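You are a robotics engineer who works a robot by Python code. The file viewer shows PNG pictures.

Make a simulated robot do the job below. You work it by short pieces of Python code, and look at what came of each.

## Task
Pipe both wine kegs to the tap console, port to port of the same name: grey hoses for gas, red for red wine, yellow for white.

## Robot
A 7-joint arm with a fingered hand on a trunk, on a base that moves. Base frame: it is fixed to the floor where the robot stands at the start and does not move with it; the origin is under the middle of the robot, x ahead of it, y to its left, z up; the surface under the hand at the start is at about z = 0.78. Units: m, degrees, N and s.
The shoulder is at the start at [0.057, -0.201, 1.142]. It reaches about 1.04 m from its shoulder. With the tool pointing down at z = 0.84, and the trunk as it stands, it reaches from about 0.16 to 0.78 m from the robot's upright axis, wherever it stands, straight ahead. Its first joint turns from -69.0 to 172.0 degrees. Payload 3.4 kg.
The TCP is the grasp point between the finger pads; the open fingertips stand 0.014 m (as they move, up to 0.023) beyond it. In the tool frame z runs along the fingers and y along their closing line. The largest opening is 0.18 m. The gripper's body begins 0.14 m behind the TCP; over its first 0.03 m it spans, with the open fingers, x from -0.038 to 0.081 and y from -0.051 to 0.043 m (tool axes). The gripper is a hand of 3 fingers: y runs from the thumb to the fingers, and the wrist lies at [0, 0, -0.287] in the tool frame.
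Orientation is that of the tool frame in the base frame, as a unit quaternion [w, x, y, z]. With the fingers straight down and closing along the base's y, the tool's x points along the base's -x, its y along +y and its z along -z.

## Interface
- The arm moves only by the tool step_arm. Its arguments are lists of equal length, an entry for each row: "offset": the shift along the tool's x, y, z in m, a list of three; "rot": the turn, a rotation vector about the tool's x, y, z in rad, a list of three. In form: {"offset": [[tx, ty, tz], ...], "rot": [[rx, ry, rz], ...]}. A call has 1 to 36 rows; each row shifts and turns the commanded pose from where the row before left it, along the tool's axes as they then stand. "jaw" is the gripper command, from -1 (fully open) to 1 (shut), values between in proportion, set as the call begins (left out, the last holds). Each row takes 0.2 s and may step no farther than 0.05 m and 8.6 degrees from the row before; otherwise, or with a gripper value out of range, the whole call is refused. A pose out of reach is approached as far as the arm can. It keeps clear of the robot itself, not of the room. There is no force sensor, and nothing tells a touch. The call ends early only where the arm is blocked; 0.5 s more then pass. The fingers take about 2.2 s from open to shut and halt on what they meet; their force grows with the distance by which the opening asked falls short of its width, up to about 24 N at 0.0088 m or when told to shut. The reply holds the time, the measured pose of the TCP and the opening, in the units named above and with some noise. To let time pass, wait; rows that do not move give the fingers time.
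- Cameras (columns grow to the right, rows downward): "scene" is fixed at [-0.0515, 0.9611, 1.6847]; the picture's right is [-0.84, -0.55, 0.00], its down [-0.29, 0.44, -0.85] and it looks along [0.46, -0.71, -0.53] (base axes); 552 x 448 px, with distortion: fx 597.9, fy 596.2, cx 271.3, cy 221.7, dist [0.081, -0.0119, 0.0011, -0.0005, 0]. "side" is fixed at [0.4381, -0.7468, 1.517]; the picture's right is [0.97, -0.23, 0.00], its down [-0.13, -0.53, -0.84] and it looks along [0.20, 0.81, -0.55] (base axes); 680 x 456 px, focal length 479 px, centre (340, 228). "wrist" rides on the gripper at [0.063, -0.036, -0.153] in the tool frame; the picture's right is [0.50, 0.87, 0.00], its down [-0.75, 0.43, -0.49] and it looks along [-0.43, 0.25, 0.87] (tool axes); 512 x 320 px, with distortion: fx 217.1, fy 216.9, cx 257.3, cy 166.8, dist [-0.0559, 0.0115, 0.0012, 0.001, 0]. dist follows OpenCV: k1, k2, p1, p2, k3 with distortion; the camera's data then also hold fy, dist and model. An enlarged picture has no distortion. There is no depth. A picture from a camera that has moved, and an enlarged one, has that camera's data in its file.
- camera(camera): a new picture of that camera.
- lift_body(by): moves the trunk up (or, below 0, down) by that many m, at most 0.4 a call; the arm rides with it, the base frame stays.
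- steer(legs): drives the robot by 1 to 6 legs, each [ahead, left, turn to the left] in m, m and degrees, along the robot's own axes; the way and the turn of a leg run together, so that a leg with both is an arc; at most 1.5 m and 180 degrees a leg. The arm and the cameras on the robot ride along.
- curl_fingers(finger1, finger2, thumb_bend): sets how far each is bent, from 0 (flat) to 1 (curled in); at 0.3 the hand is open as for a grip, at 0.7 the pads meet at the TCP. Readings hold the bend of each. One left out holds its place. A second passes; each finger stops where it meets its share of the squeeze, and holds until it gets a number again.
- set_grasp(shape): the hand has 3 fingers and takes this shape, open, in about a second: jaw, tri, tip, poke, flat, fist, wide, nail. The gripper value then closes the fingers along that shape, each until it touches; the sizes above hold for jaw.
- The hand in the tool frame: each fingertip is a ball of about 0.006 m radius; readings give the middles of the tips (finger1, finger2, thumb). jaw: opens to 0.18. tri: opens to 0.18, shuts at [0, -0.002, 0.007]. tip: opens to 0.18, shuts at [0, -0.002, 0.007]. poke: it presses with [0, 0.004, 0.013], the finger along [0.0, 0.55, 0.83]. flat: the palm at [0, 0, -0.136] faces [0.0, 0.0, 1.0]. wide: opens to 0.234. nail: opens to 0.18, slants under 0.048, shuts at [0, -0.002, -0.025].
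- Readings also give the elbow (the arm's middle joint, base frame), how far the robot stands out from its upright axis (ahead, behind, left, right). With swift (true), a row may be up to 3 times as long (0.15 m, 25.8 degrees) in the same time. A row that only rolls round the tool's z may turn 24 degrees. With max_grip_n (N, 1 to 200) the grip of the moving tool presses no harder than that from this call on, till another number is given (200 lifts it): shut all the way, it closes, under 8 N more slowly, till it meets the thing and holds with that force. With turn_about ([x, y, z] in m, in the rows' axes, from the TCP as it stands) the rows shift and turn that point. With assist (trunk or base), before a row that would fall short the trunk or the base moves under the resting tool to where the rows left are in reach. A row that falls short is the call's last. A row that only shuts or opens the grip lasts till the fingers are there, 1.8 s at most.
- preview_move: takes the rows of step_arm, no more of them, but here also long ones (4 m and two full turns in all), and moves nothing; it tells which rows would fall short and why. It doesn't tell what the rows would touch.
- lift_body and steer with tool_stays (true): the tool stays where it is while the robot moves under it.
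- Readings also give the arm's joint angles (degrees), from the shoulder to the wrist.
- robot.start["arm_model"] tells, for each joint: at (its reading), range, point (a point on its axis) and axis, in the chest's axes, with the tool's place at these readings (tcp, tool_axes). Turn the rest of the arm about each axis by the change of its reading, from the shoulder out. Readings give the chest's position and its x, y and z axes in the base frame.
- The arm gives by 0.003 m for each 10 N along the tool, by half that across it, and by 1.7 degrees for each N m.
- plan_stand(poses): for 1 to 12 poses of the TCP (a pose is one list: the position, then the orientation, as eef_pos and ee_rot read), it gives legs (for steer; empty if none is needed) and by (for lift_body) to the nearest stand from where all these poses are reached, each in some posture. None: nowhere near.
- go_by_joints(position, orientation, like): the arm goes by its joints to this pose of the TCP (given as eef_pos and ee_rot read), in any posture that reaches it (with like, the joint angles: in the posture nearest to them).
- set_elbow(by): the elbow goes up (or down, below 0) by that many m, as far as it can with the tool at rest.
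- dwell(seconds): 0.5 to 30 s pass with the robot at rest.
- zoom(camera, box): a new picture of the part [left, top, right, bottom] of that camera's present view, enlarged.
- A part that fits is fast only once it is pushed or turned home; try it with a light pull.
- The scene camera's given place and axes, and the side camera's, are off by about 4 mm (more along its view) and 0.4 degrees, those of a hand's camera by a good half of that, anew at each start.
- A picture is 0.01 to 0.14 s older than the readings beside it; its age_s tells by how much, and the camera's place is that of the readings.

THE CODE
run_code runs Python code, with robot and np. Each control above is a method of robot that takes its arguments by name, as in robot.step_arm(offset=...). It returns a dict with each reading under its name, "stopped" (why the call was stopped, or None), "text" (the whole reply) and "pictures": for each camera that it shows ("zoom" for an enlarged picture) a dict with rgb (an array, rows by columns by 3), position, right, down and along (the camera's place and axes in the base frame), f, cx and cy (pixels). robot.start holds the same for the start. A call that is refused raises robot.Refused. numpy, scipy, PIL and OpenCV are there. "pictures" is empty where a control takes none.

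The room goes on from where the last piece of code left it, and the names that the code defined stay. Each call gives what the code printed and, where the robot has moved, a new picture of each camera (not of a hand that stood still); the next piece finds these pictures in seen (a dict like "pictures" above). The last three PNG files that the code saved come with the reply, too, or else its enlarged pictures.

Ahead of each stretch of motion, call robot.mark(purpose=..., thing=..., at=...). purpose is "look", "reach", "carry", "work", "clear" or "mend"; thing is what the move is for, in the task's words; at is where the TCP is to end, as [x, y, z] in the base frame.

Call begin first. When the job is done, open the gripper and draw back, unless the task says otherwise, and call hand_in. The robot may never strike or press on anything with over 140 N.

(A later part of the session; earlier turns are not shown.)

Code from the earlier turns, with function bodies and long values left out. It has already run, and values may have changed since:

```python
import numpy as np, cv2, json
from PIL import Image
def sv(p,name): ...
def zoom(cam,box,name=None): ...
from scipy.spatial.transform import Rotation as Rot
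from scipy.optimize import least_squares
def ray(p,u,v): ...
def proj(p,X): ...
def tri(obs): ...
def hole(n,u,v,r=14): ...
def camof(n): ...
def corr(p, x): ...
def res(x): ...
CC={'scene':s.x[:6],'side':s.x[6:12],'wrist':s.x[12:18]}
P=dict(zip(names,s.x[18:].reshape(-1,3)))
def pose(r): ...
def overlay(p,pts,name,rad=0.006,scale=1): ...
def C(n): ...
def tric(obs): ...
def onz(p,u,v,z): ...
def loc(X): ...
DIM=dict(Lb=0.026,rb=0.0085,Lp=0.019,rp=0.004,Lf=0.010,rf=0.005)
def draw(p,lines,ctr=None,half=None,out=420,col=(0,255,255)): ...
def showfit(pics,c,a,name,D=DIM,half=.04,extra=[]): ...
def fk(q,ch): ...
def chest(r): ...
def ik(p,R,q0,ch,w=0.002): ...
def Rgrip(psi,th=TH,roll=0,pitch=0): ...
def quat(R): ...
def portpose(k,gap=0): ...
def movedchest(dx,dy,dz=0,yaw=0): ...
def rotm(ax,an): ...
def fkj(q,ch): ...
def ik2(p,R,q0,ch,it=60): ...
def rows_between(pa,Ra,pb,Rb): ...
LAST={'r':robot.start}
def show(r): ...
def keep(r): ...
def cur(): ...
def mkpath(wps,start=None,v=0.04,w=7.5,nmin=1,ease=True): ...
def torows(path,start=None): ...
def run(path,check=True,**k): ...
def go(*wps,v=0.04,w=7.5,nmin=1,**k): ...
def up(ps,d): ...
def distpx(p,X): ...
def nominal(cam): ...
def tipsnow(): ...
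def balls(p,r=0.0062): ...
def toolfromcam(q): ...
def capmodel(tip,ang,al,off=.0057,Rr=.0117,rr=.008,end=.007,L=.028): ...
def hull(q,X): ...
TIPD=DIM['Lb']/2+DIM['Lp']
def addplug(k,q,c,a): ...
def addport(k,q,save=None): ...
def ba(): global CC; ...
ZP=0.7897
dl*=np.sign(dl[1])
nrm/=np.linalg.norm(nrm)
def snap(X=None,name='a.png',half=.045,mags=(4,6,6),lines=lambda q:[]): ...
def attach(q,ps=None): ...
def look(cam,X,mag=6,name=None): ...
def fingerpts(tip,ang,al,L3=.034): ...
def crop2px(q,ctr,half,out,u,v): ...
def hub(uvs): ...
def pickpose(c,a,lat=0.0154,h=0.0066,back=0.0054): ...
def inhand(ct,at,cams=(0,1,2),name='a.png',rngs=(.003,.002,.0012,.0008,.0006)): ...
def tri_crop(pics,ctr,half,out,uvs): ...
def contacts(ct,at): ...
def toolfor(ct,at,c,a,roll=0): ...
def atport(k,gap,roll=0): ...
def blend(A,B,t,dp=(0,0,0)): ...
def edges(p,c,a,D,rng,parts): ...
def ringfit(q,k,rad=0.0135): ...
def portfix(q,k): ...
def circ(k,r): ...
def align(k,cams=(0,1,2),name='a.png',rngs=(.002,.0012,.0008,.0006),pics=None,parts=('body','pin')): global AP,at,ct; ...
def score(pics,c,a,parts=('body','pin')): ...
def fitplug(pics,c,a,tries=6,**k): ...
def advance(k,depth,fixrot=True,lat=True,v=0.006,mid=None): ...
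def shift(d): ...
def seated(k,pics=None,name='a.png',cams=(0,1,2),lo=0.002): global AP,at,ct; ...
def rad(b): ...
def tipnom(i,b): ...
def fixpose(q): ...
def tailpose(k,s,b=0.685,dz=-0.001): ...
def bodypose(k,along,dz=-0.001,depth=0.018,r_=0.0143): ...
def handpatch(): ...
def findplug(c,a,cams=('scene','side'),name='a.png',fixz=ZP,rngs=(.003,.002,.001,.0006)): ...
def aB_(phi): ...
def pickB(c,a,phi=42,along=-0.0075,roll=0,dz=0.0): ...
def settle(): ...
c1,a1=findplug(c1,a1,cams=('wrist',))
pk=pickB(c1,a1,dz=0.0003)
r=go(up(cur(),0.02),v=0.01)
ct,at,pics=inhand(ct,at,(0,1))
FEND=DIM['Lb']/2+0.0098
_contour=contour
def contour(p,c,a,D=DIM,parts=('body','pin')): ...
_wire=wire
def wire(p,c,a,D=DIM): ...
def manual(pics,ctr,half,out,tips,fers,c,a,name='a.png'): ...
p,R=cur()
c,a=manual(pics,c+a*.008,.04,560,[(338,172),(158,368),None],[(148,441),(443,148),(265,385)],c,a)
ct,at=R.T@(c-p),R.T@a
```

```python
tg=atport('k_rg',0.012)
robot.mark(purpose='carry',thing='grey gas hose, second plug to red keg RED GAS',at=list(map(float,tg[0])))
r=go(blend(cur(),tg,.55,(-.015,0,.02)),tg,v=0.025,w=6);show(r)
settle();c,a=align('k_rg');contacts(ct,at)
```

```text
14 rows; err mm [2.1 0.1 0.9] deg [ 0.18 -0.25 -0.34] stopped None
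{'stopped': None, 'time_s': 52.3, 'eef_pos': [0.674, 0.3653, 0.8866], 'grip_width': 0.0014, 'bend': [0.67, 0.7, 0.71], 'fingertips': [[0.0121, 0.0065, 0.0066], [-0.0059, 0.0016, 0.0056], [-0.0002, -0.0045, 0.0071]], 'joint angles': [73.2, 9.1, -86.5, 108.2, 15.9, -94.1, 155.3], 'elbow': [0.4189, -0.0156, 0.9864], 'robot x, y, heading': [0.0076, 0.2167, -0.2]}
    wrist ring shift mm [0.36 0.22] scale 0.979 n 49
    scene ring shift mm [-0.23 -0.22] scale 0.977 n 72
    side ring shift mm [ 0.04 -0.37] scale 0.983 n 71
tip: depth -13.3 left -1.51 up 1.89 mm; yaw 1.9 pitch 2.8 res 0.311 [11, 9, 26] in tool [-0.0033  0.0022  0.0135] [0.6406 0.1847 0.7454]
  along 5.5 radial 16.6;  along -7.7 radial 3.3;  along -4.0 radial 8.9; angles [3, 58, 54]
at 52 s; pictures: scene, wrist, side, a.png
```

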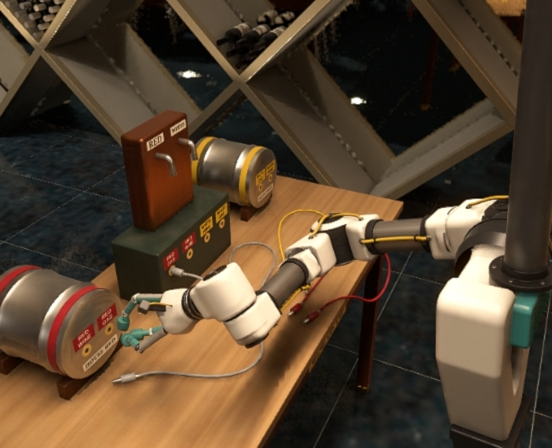

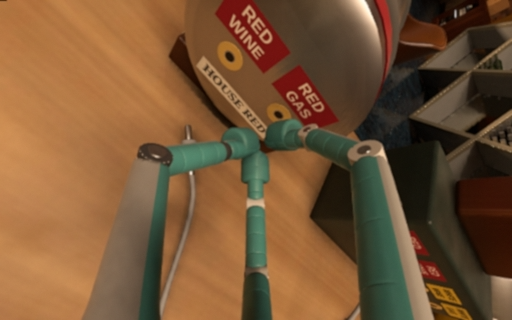

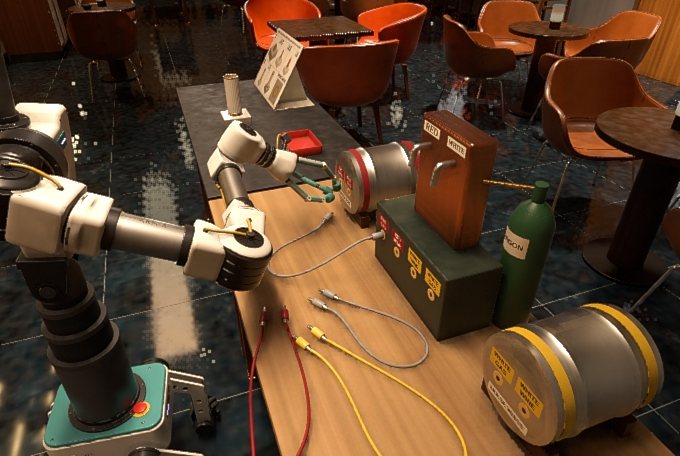

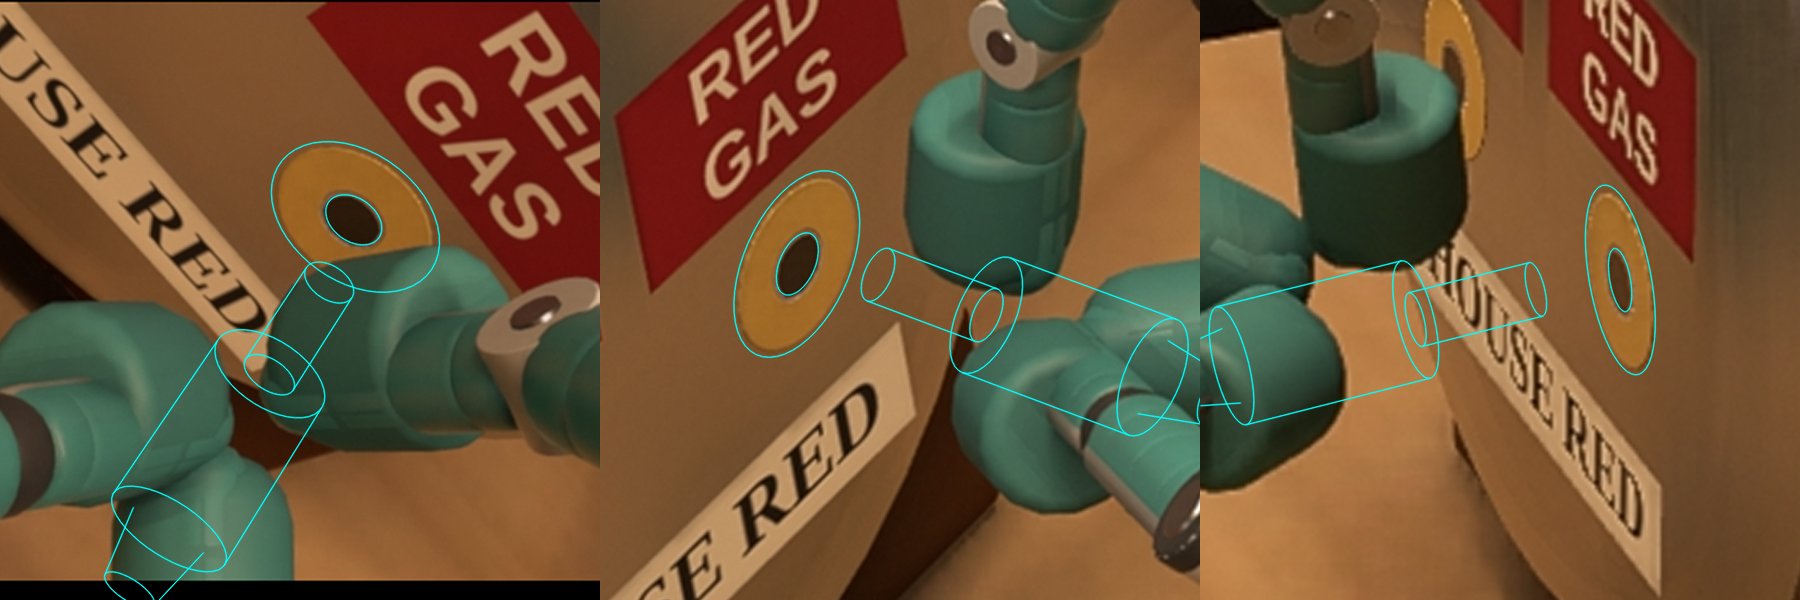

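```python
def fullcam(n):
    q=look(n,np.array([.62,.1,.8]),1.0);return q
def rawray(cam,u,v,z=ZP):
    b=nominal(cam);K=np.array([[b['f'],0,b['cx']],[0,b.get('fy',b['f']),b['cy']],[0,0,1]])
    x,y=cv2.undistortPoints(np.array([[[u+.5,v+.5]]],float),K,np.array(b.get('dist',np.zeros(5)),float))[0,0]
    q=attach(b) if cam=='wrist' else corr(b,CC[cam]);d=q['along']+x*q['right']+y*q['down'];return q['position']+d*(z-q['position'][2])/d[2]
b_=rawray('scene',128,378);t_=rawray('scene',113,382);a=(t_-b_)/np.linalg.norm(t_-b_);print(b_,t_,rawray('side',329,218))
c1,a1=findplug(b_,a,cams=('scene','side','wrist'));print(loc(c1))
```

```text
[0.6689 0.3922 0.7897] [0.6863 0.4157 0.7897] [0.6748 0.3869 0.7897]
plug [0.6704 0.3916 0.7894] moved [ 1.5 -0.6 -0.3] heading 49.8 pitch 0.0 res 0.126 [64, 63, 35]
[-0.0543  0.3642  0.7894]
at 52 s; pictures: a.png
```

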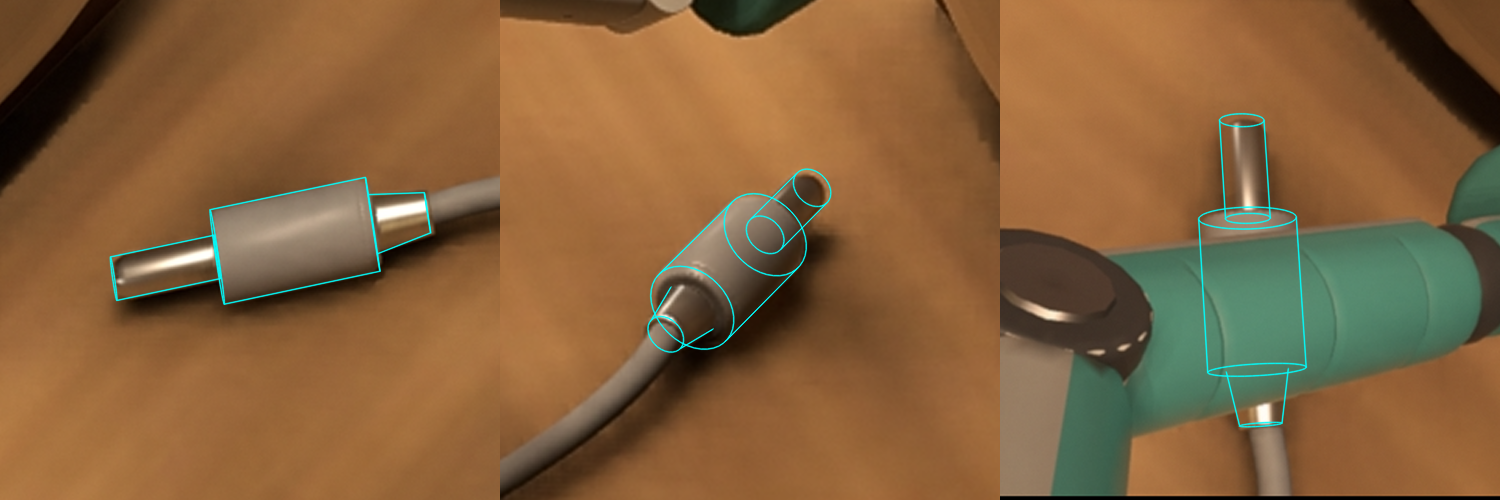

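```python
pk=pickB(c1,a1,phi=40,dz=-0.0035)
robot.mark(purpose='mend',thing='grey gas hose, dropped second plug',at=list(map(float,pk[0])))
est=LAST['r']['eef_pos']
r=keep(robot.curl_fingers(finger1=0.668,finger2=0.635,thumb_bend=0.635));show(r)
r=go(up(pk,.025),v=0.025,w=7);show(r)
settle();c2,a2=findplug(c1,a1,cams=('wrist',))
```

```text
{'stopped': None, 'time_s': 53.2, 'eef_pos': [0.6736, 0.3648, 0.8863], 'grip_width': 0.0174, 'bend': [0.66, 0.63, 0.63], 'fingertips': [[0.0134, 0.0063, 0.0076], [-0.0187, 0.0107, 0.0071], [0.0003, -0.0223, 0.0076]], 'joint angles': [73.2, 9.3, -86.6, 108.3, 15.8, -94.0, 155.3], 'elbow': [0.4213, -0.016, 0.9863], 'robot x, y, heading': [0.0076, 0.2167, -0.2]}
9 rows; err mm [-2.2  0.3  1.8] deg [ 0.1   0.15 -0.01] stopped None
{'stopped': None, 'time_s': 55.6, 'eef_pos': [0.6633, 0.3861, 0.8236], 'grip_width': 0.0175, 'bend': [0.66, 0.63, 0.63], 'fingertips': [[0.0134, 0.0063, 0.0076], [-0.0202, 0.0116, 0.0071], [0.0003, -0.0223, 0.0076]], 'joint angles': [78.1, 26.2, -95.0, 109.3, 31.3, -46.0, 112.9], 'elbow': [0.4049, -0.1246, 1.0234], 'robot x, y, heading': [0.0076, 0.2167, -0.2]}
plug [0.6701 0.3905 0.7897] moved [-0.3 -1.1  0.3] heading 49.9 pitch 0.0 res 0.039 [55]
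at 56 s; pictures: scene, wrist, side, a.png
```

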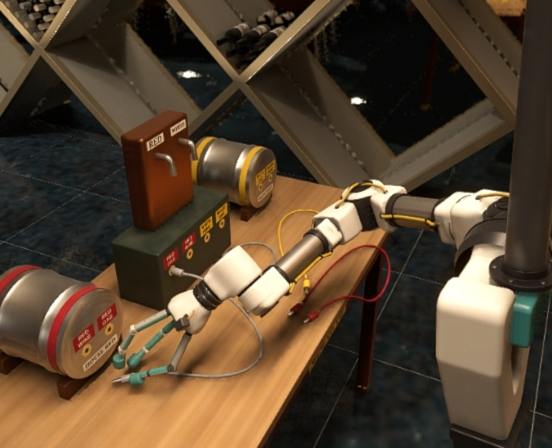

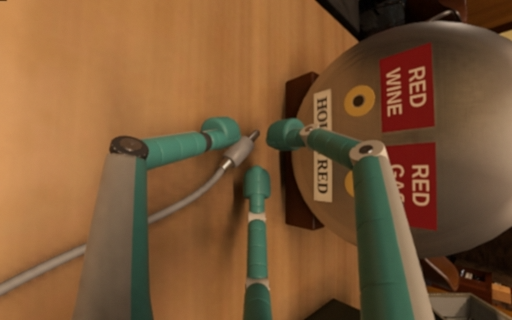

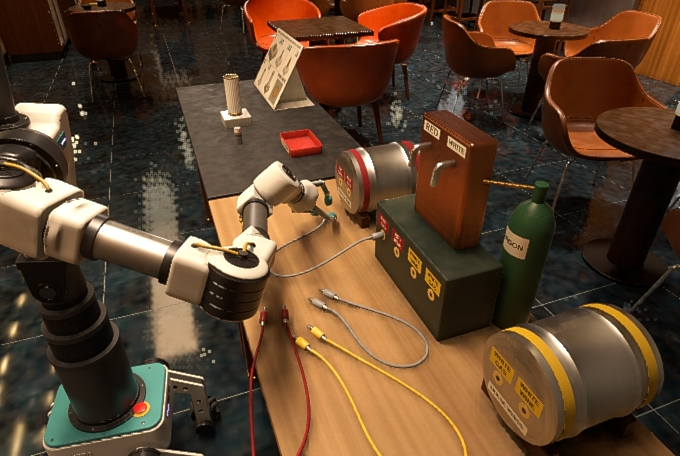

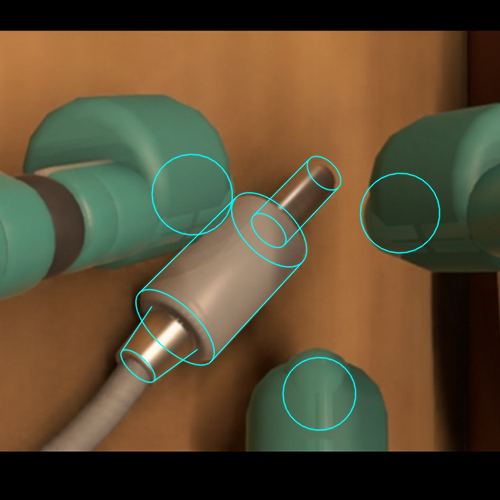

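```python
def localize(rings=(),plug=None):
    """refine the present tool pose from wrist pictures of known rings and a known plug"""
    settle();p,R=cur();obs=[]
    for k in rings:
        q=look('wrist',P[k],5);rf=ringfit(q,k)
        if rf and rf[2]>=30: obs.append((q,P[k],proj(q,P[k])+rf[0],.0003))
    if plug is not None:
        q=look('wrist',plug[0]+plug[1]*.008,4);c,a,_,e,n=fitplug([q],*plug,fixz=plug[0][2],rngs=(.003,.002,.001,.0006),tries=3)
        obs.append((q,plug[0],proj(q,c),.0003))
    def f(x):
        ps=(p+x[:3],Rot.from_rotvec(x[3:]).as_matrix()@R);r=list(x[:3]/.0009)+list(x[3:]/.003)
        for q,X,uv,s in obs:
            q=attach(q,ps);r+=list((proj(q,X)-uv)/q['f']*np.linalg.norm(X-q['position'])/s)
        return r
    s=least_squares(f,np.zeros(6),x_scale=.001);print('localize',len(obs),'obs; shift mm',(s.x[:3]*1000).round(1),'deg',np.degrees(s.x[3:]).round(2),'cost',round(s.cost,1))
    LAST['r']['eef_pos']=list(p+s.x[:3]);LAST['r']['ee_rot']=quat(Rot.from_rotvec(s.x[3:]).as_matrix()@R)
c1,a1=findplug(c1,a1,cams=('side',))
c1,a1=np.array([0.6704,0.3916,ZP]),a2
localize(['k_rw'],(c1,a1))
pk=pickB(c1,a1,phi=40,dz=-0.003)
r=go(pk,v=0.012);show(r)
localize(['k_rw'],None);p,R=cur();print('off target',(p-pk[0])*1000,[round(1000*(t[2]-ZP),1) for t in tipsnow()])
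ct,at=R.T@(c1-p),R.T@a1;contacts(ct,at)
pics=snap(c1,half=.04,lines=lambda q:wire(q,c1,a1))
```

```text
plug [0.6691 0.3919 0.7897] moved [-1.3  0.4  0.3] heading 54.5 pitch -0.0 res 0.034 [30]
localize 2 obs; shift mm [ 0.1  1.5 -0.2] deg [-0.11 -0.05  0.11] cost 2.6
4 rows; err mm [-0.9  0.3  1.7] deg [0.25 0.09 0.03] stopped None
{'stopped': None, 'time_s': 56.9, 'eef_pos': [0.6646, 0.3862, 0.7993], 'grip_width': 0.0167, 'bend': [0.66, 0.63, 0.63], 'fingertips': [[0.0134, 0.0063, 0.0076], [-0.0189, 0.0112, 0.0078], [-0.0001, -0.0212, 0.0068]], 'joint angles': [76.4, 26.0, -96.2, 107.4, 28.7, -43.8, 113.5], 'elbow': [0.4012, -0.1269, 1.0092], 'robot x, y, heading': [0.0076, 0.2167, -0.2]}
localize 1 obs; shift mm [-0.   0.2  0.2] deg [-0.   -0.01  0.01] cost 0.0
off target [-1.0465  0.6343  2.7239] [np.float64(17.0), np.float64(-2.7), np.float64(-1.9)]
  along 7.6 radial 17.2;  along -8.6 radial 18.1;  along -9.4 radial 19.7; angles [107, 166, 87]
at 57 s; pictures: scene, wrist, side, a.png
```

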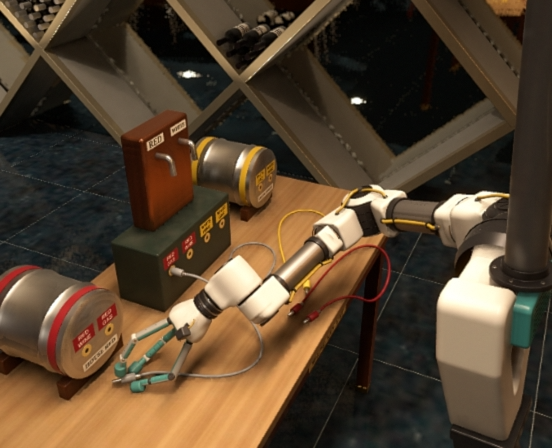

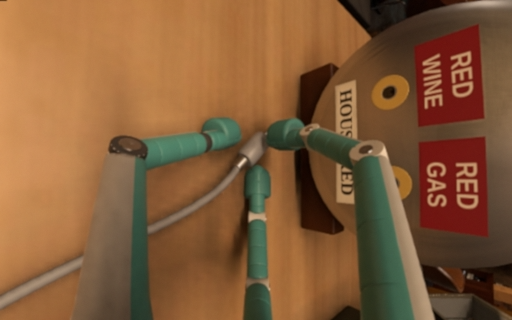

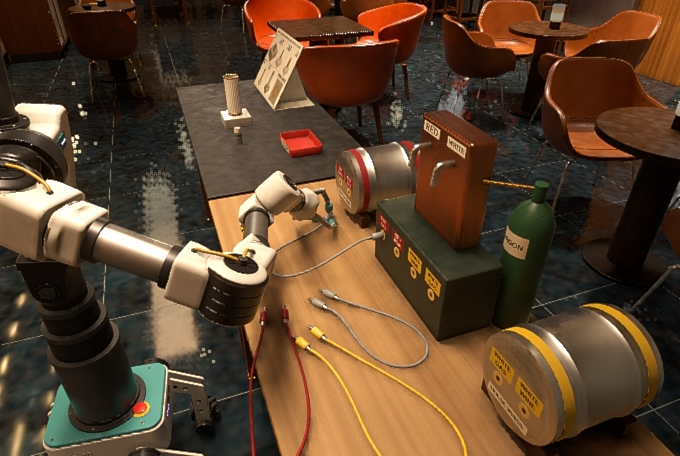

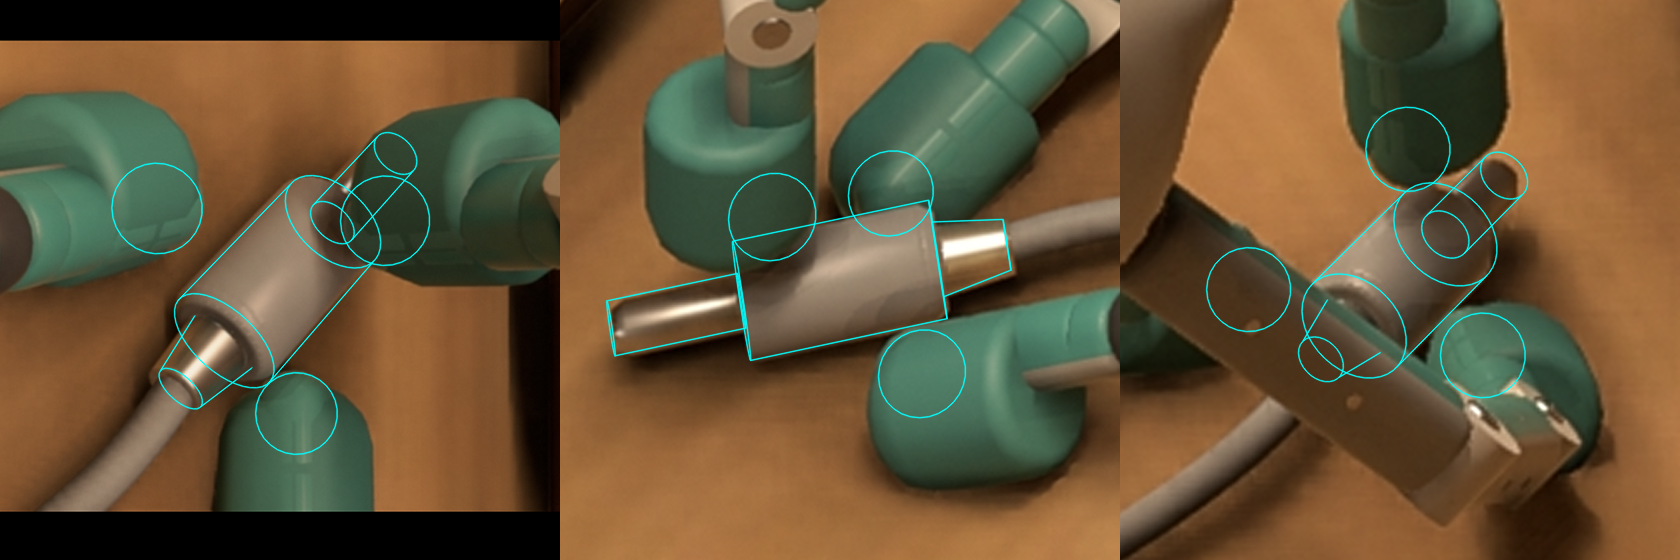

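```python
r=keep(robot.curl_fingers(finger2=0.71,thumb_bend=0.71));show(r)
r=go(up(cur(),0.025),v=0.01);show(r)
localize(['k_rw'],None)
ct,at,pics=inhand(ct+[.002,.002,.001],at,(0,1,2));contacts(ct,at)
```

```text
{'stopped': None, 'time_s': 58.2, 'eef_pos': [0.6654, 0.3857, 0.7996], 'grip_width': 0.0111, 'bend': [0.66, 0.67, 0.68], 'fingertips': [[0.0134, 0.0063, 0.0076], [-0.0098, 0.0072, 0.0088], [-0.0002, -0.0153, 0.0089]], 'joint angles': [76.3, 25.9, -96.2, 107.3, 28.7, -43.9, 113.5], 'elbow': [0.4012, -0.1269, 1.0092], 'robot x, y, heading': [0.0076, 0.2167, -0.2]}
4 rows; err mm [ 0.6 -0.8 -2. ] deg [ 0. -0.  0.] stopped None
{'stopped': None, 'time_s': 59.4, 'eef_pos': [0.666, 0.3849, 0.8226], 'grip_width': 0.0119, 'bend': [0.66, 0.67, 0.68], 'fingertips': [[0.0134, 0.0063, 0.0076], [-0.0098, 0.0072, 0.0088], [0.0007, -0.0154, 0.0105]], 'joint angles': [78.4, 26.3, -95.3, 109.2, 31.4, -45.7, 113.0], 'elbow': [0.405, -0.1236, 1.0218], 'robot x, y, heading': [0.0076, 0.2167, -0.2]}
localize 1 obs; shift mm [-0.5  0.7 -0.4] deg [-0.04 -0.01  0.04] cost 0.7
plug [0.6692 0.3952 0.8119] heading 50.9 pitch -1.5 in tool [ 0.0003 -0.0029  0.0145] [0.5494 0.2939 0.7822] res 0.081 [32, 44, 30]
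  along 4.5 radial 16.8;  along -7.0 radial 13.7;  along -6.6 radial 11.4; angles [82, 172, 106]
at 59 s; pictures: scene, wrist, side, a.png
```

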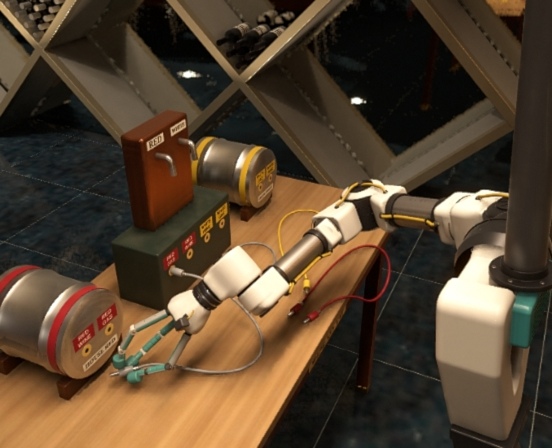

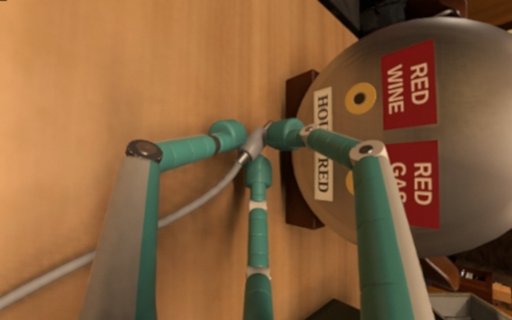

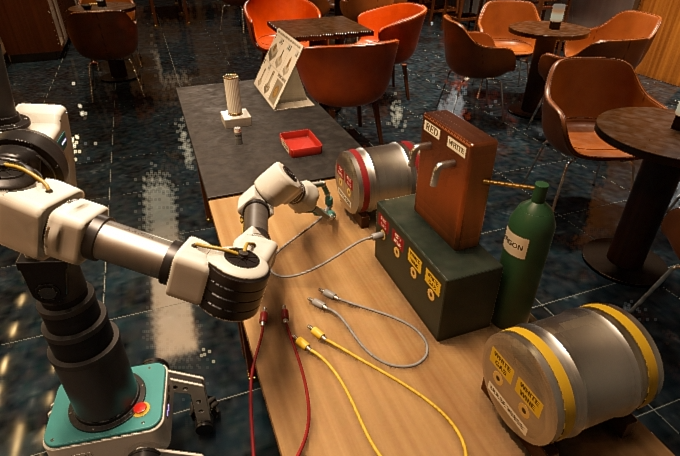

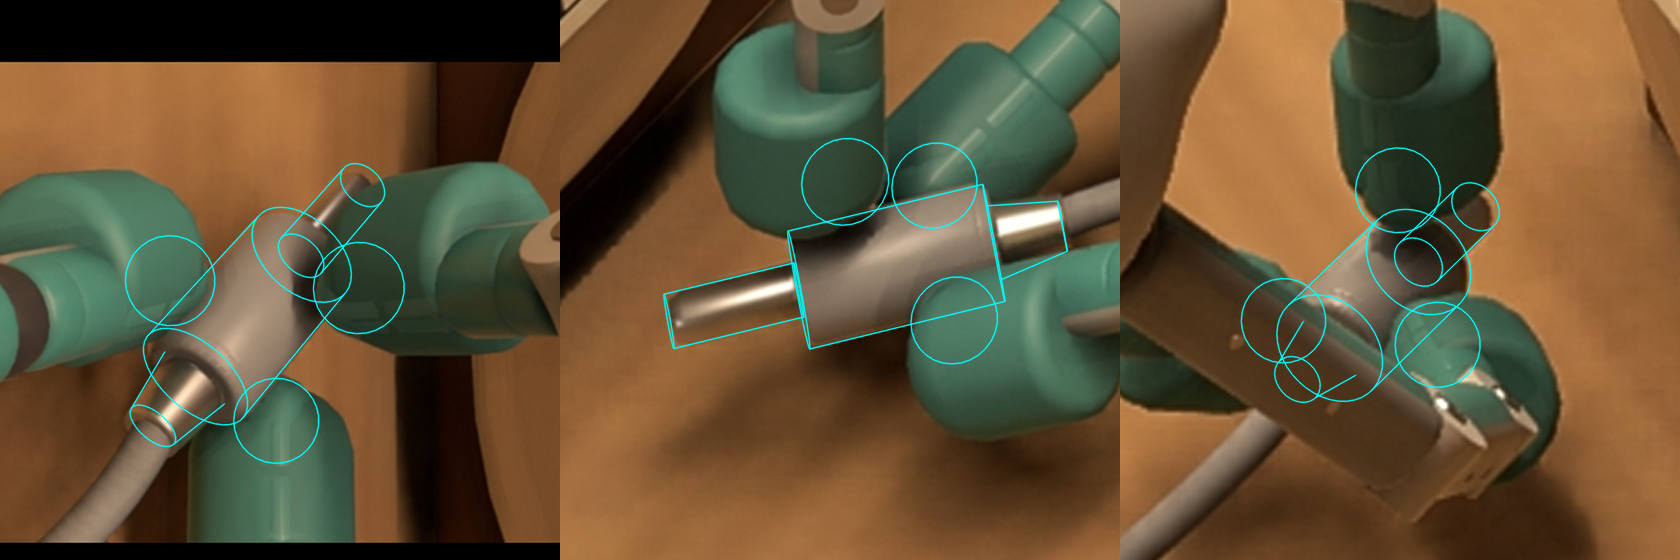

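```python
tg=atport('k_rg',0.012)
robot.mark(purpose='carry',thing='grey gas hose, second plug to red keg RED GAS',at=list(map(float,tg[0])))
r=go(blend(cur(),tg,.55,(-.008,0,.005)),tg,v=0.025,w=6.5);show(r)
settle();c,a=align('k_rg');contacts(ct,at)
```

```text
9 rows; err mm [-0.4  0.2 -0.6] deg [-0.2   0.19  0.15] stopped None
{'stopped': None, 'time_s': 61.6, 'eef_pos': [0.6733, 0.3625, 0.8849], 'grip_width': 0.012, 'bend': [0.66, 0.67, 0.68], 'fingertips': [[0.0134, 0.0063, 0.0076], [-0.0098, 0.0072, 0.0088], [0.0007, -0.0154, 0.0105]], 'joint angles': [75.4, 10.2, -88.8, 109.0, 17.3, -93.1, 148.4], 'elbow': [0.4238, -0.0208, 0.9995], 'robot x, y, heading': [0.0076, 0.2167, -0.2]}
    wrist ring shift mm [0.65 0.25] scale 0.979 n 43
    scene ring shift mm [-0.25 -0.2 ] scale 0.979 n 72
    side ring shift mm [ 0.04 -0.52] scale 0.983 n 64
tip: depth -13.0 left 1.45 up 1.00 mm; yaw 1.3 pitch 1.2 res 0.076 [35, 40, 35] in tool [ 0.0002 -0.0036  0.0135] [0.5762 0.2854 0.7658]
  along 5.9 radial 16.5;  along -6.3 radial 14.1;  along -5.4 radial 10.9; angles [80, 170, 110]
at 62 s; pictures: scene, wrist, side, a.png
```

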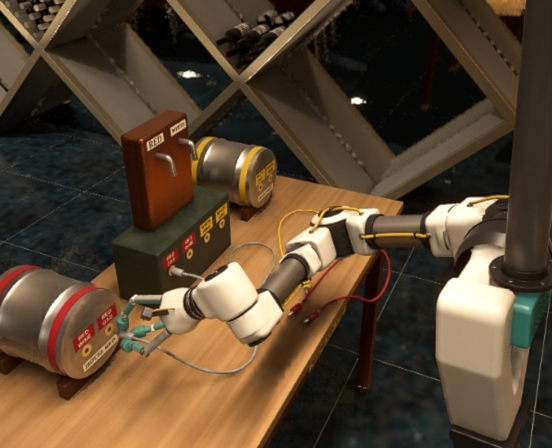

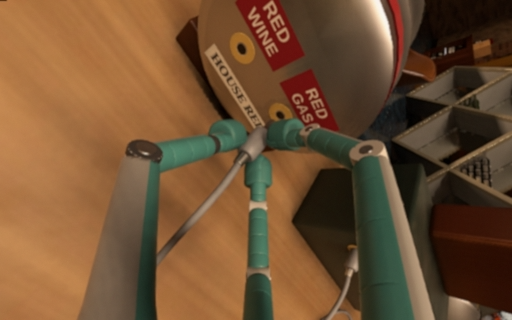

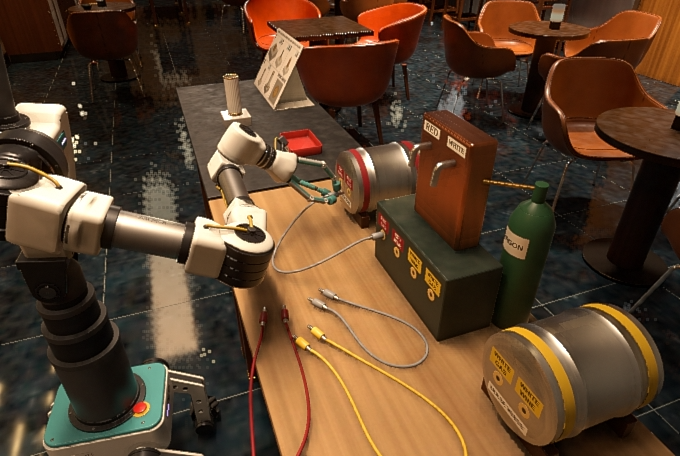

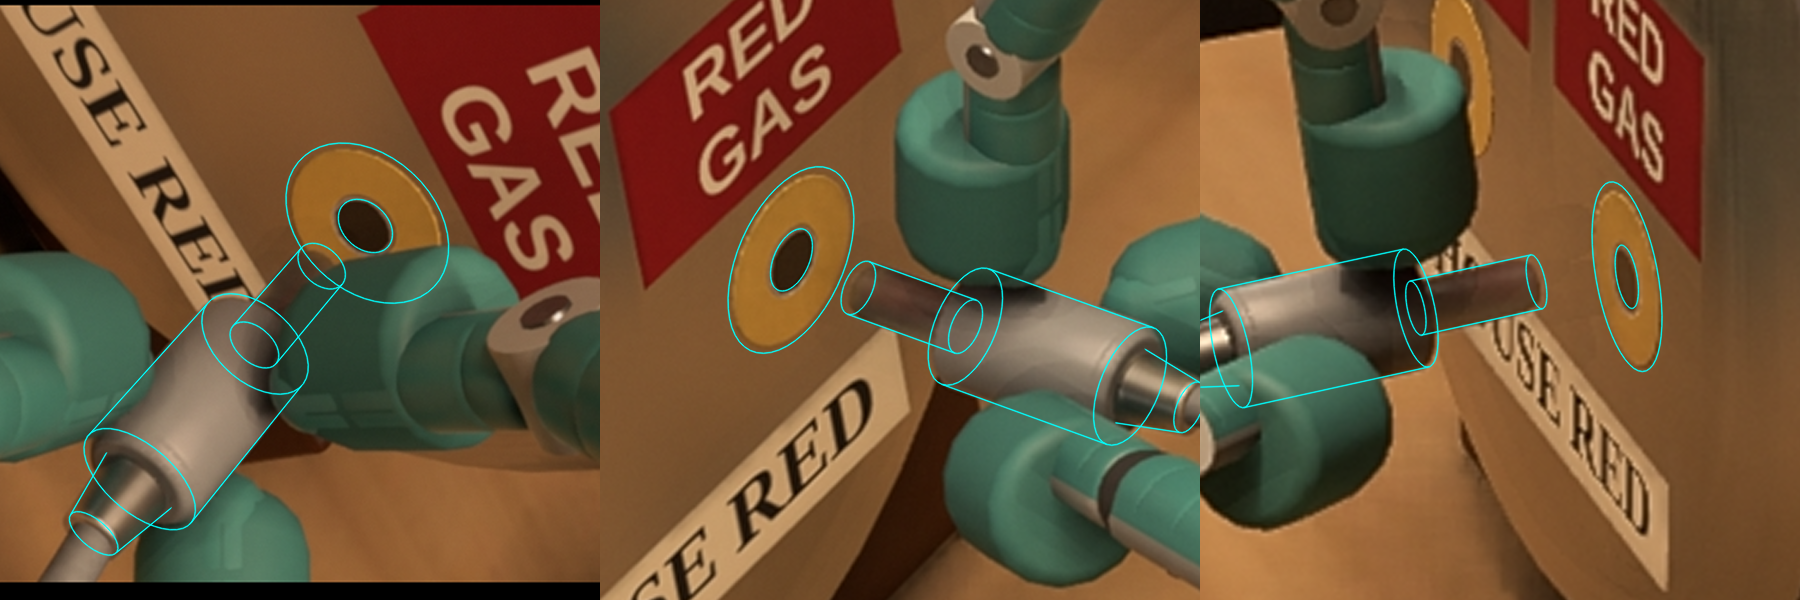

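```python
robot.mark(purpose='work',thing='push grey plug into red keg RED GAS',at=list(map(float,advance('k_rg',.018)[0])))
r=go(advance('k_rg',-0.005),advance('k_rg',0.009),v=0.005);show(r)
settle();x=seated('k_rg');contacts(ct,at)
```

```text
6 rows; err mm [-0.5 -1.2  0.7] deg [ 0.05 -0.04  0.21] stopped None
{'stopped': None, 'time_s': 63.2, 'eef_pos': [0.6952, 0.3635, 0.8861], 'grip_width': 0.0127, 'bend': [0.66, 0.67, 0.67], 'fingertips': [[0.0134, 0.0063, 0.0076], [-0.0113, 0.005, 0.0092], [0.0006, -0.0168, 0.0103]], 'joint angles': [76.7, 9.1, -87.9, 104.7, 20.0, -91.2, 147.5], 'elbow': [0.427, -0.0163, 1.0063], 'robot x, y, heading': [0.0076, 0.2167, -0.2]}
    wrist ring shift mm [0.88 0.24] scale 0.992 n 27
   no ring scene
   no ring side
depth 6.9 mm (home 18) yaw 0.5 pitch 2.6 score 68.3
  along 7.5 radial 17.5;  along -6.7 radial 13.4;  along -5.1 radial 11.4; angles [81, 173, 106]
at 63 s; pictures: scene, wrist, side, a.png
```

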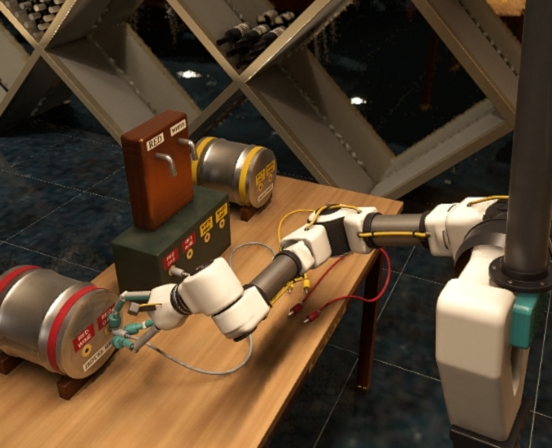

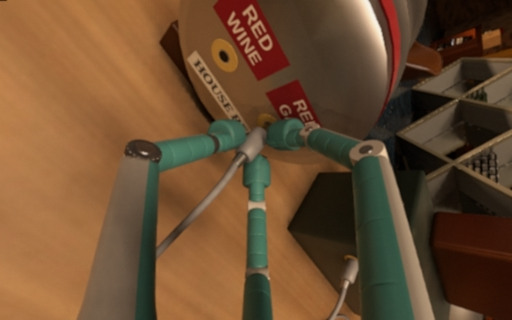

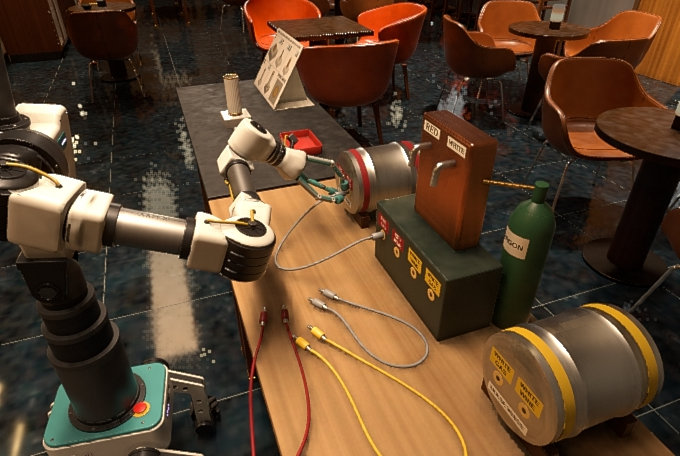

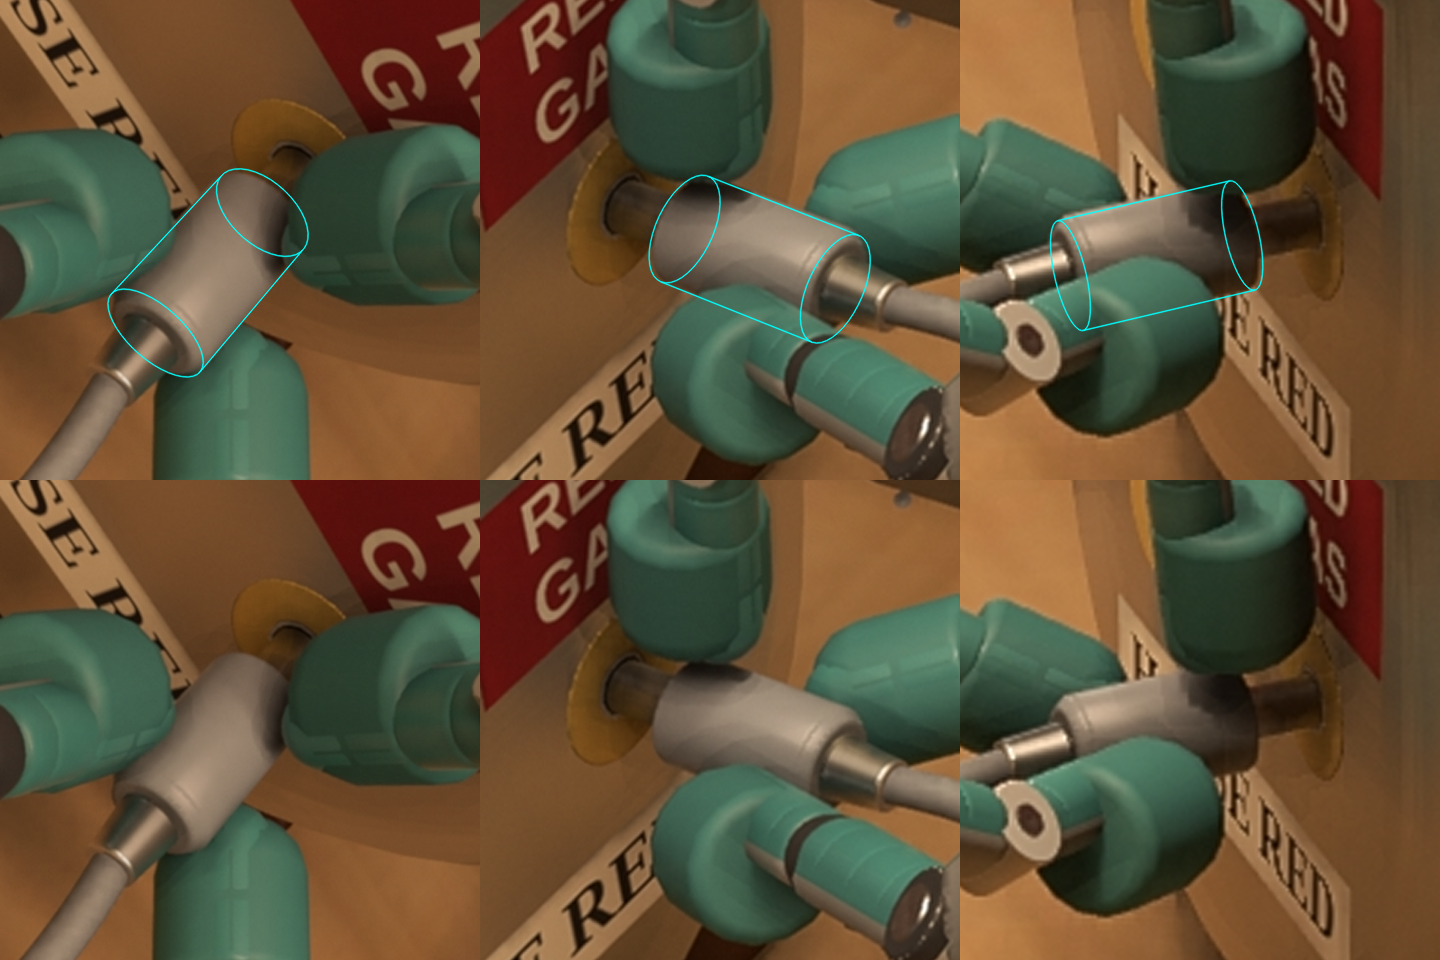

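```python
r=keep(robot.curl_fingers(finger1=0.69,finger2=0.73,thumb_bend=0.73));show(r)
r=go(shift(nrm*0.014),v=0.005);show(r)
settle();x=seated('k_rg');contacts(ct,at)
```

```text
{'stopped': None, 'time_s': 64.5, 'eef_pos': [0.6953, 0.364, 0.8863], 'grip_width': 0.0057, 'bend': [0.68, 0.67, 0.68], 'fingertips': [[0.0095, 0.0049, 0.0058], [-0.0088, 0.0088, 0.008], [0.0008, -0.0147, 0.0073]], 'joint angles': [76.7, 9.1, -87.9, 104.7, 19.9, -91.2, 147.5], 'elbow': [0.4292, -0.0128, 1.0083], 'robot x, y, heading': [0.0076, 0.2167, -0.2]}
5 rows; err mm [-3.9  1.1  0.5] deg [-0.05  0.25 -0.05] stopped None
{'stopped': None, 'time_s': 65.8, 'eef_pos': [0.7053, 0.3669, 0.8868], 'grip_width': 0.0044, 'bend': [0.7, 0.67, 0.68], 'fingertips': [[0.0073, 0.0035, 0.0064], [-0.0114, 0.0069, 0.0084], [0.0008, -0.0147, 0.0073]], 'joint angles': [76.9, 8.5, -87.3, 102.4, 20.5, -89.8, 146.4], 'elbow': [0.4285, -0.009, 1.0097], 'robot x, y, heading': [0.0075, 0.2167, -0.2]}
   no ring wrist
   no ring scene
   no ring side
depth 13.8 mm (home 18) yaw 2.9 pitch -0.3 score 48.2
  along 5.6 radial 13.1;  along -3.2 radial 12.4;  along -2.0 radial 12.5; angles [84, 171, 88]
at 66 s; pictures: scene, wrist, side, a.png
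```

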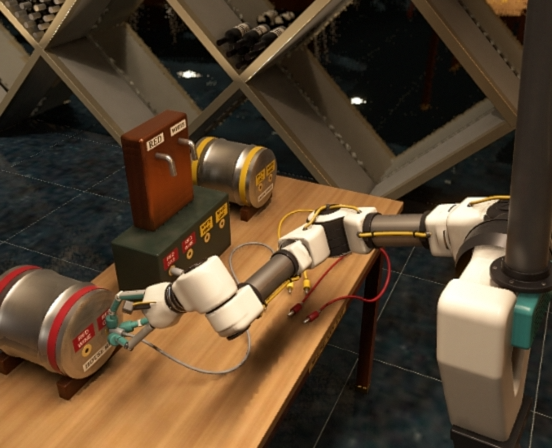

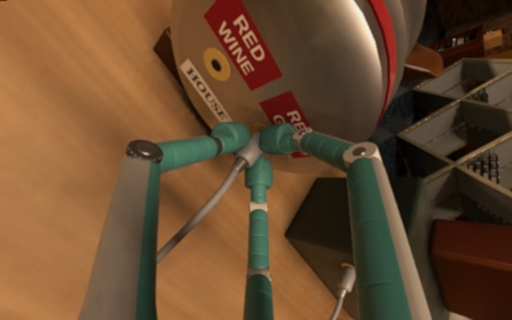

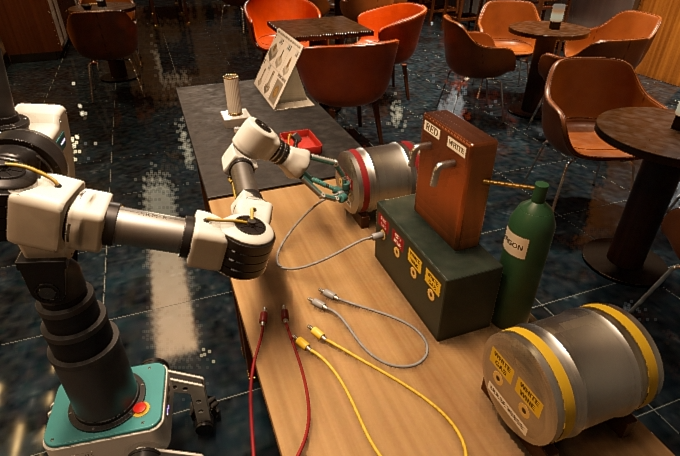

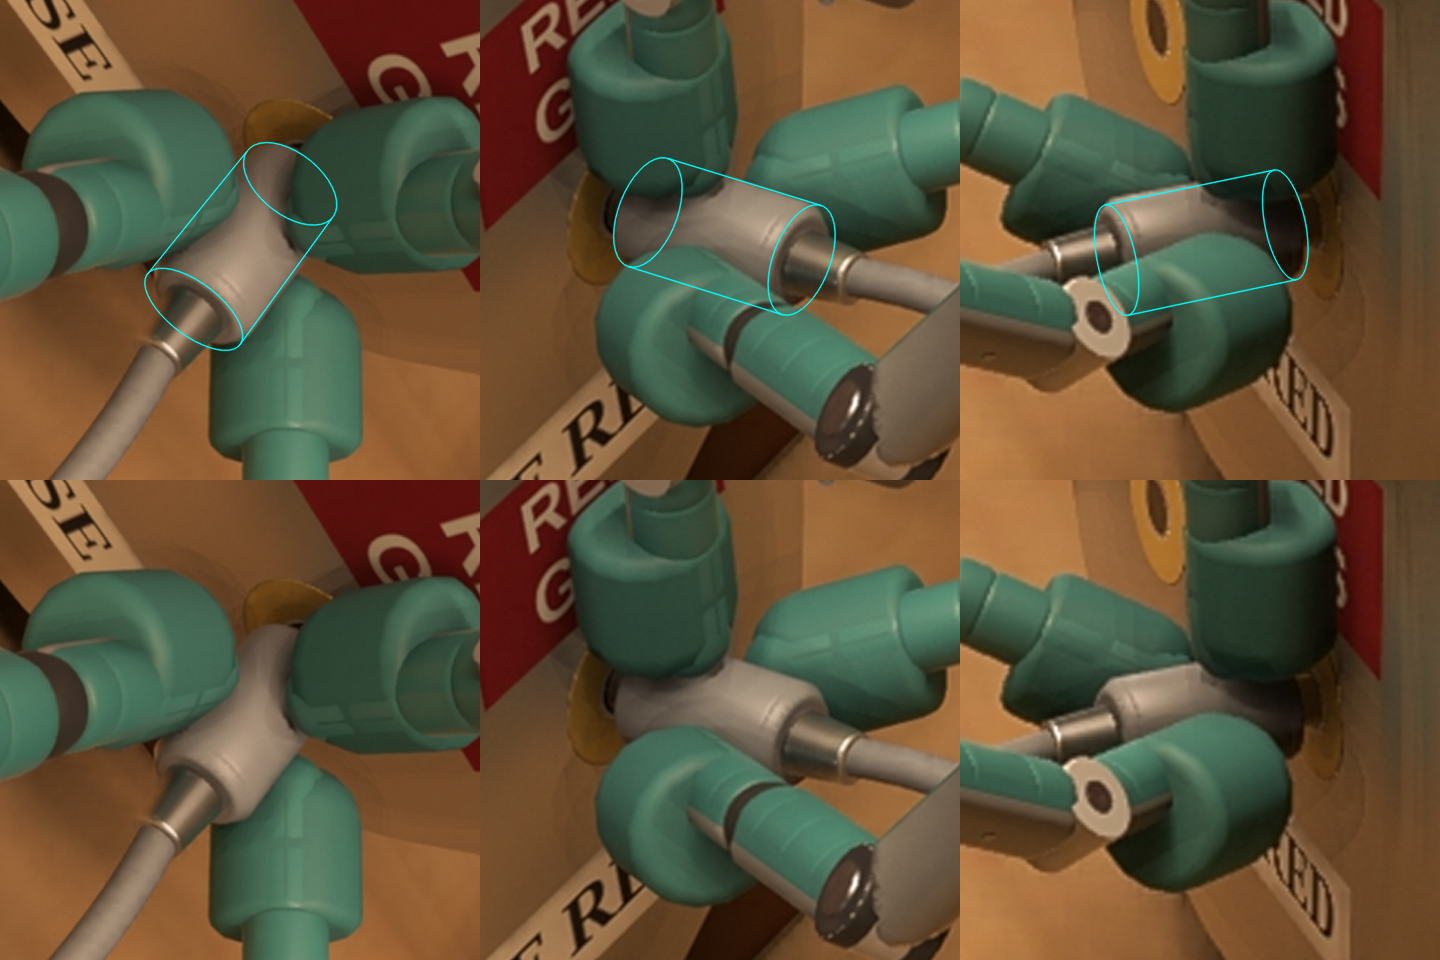

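```python
r=go(shift(nrm*0.005+dl*0.001),v=0.003);show(r)
settle();x=seated('k_rg');contacts(ct,at)
```

```text
3 rows; err mm [ 0.8  0.1 -0.1] deg [0. 0. 0.] stopped None
{'stopped': None, 'time_s': 66.9, 'eef_pos': [0.7111, 0.3688, 0.8866], 'grip_width': 0.0034, 'bend': [0.69, 0.67, 0.68], 'fingertips': [[0.0068, 0.0039, 0.0067], [-0.011, 0.0079, 0.008], [-0.0001, -0.0126, 0.008]], 'joint angles': [77.4, 8.1, -87.8, 101.1, 21.0, -88.8, 146.5], 'elbow': [0.4301, -0.0059, 1.0142], 'robot x, y, heading': [0.0076, 0.2167, -0.2]}
   no ring wrist
   no ring scene
   no ring side
depth 14.5 mm (home 18) yaw 2.5 pitch -0.1 score 55.1
  along 10.6 radial 12.7;  along 2.0 radial 12.8;  along 3.4 radial 10.5; angles [79, 168, 89]
at 67 s; pictures: scene, wrist, side, a.png
```

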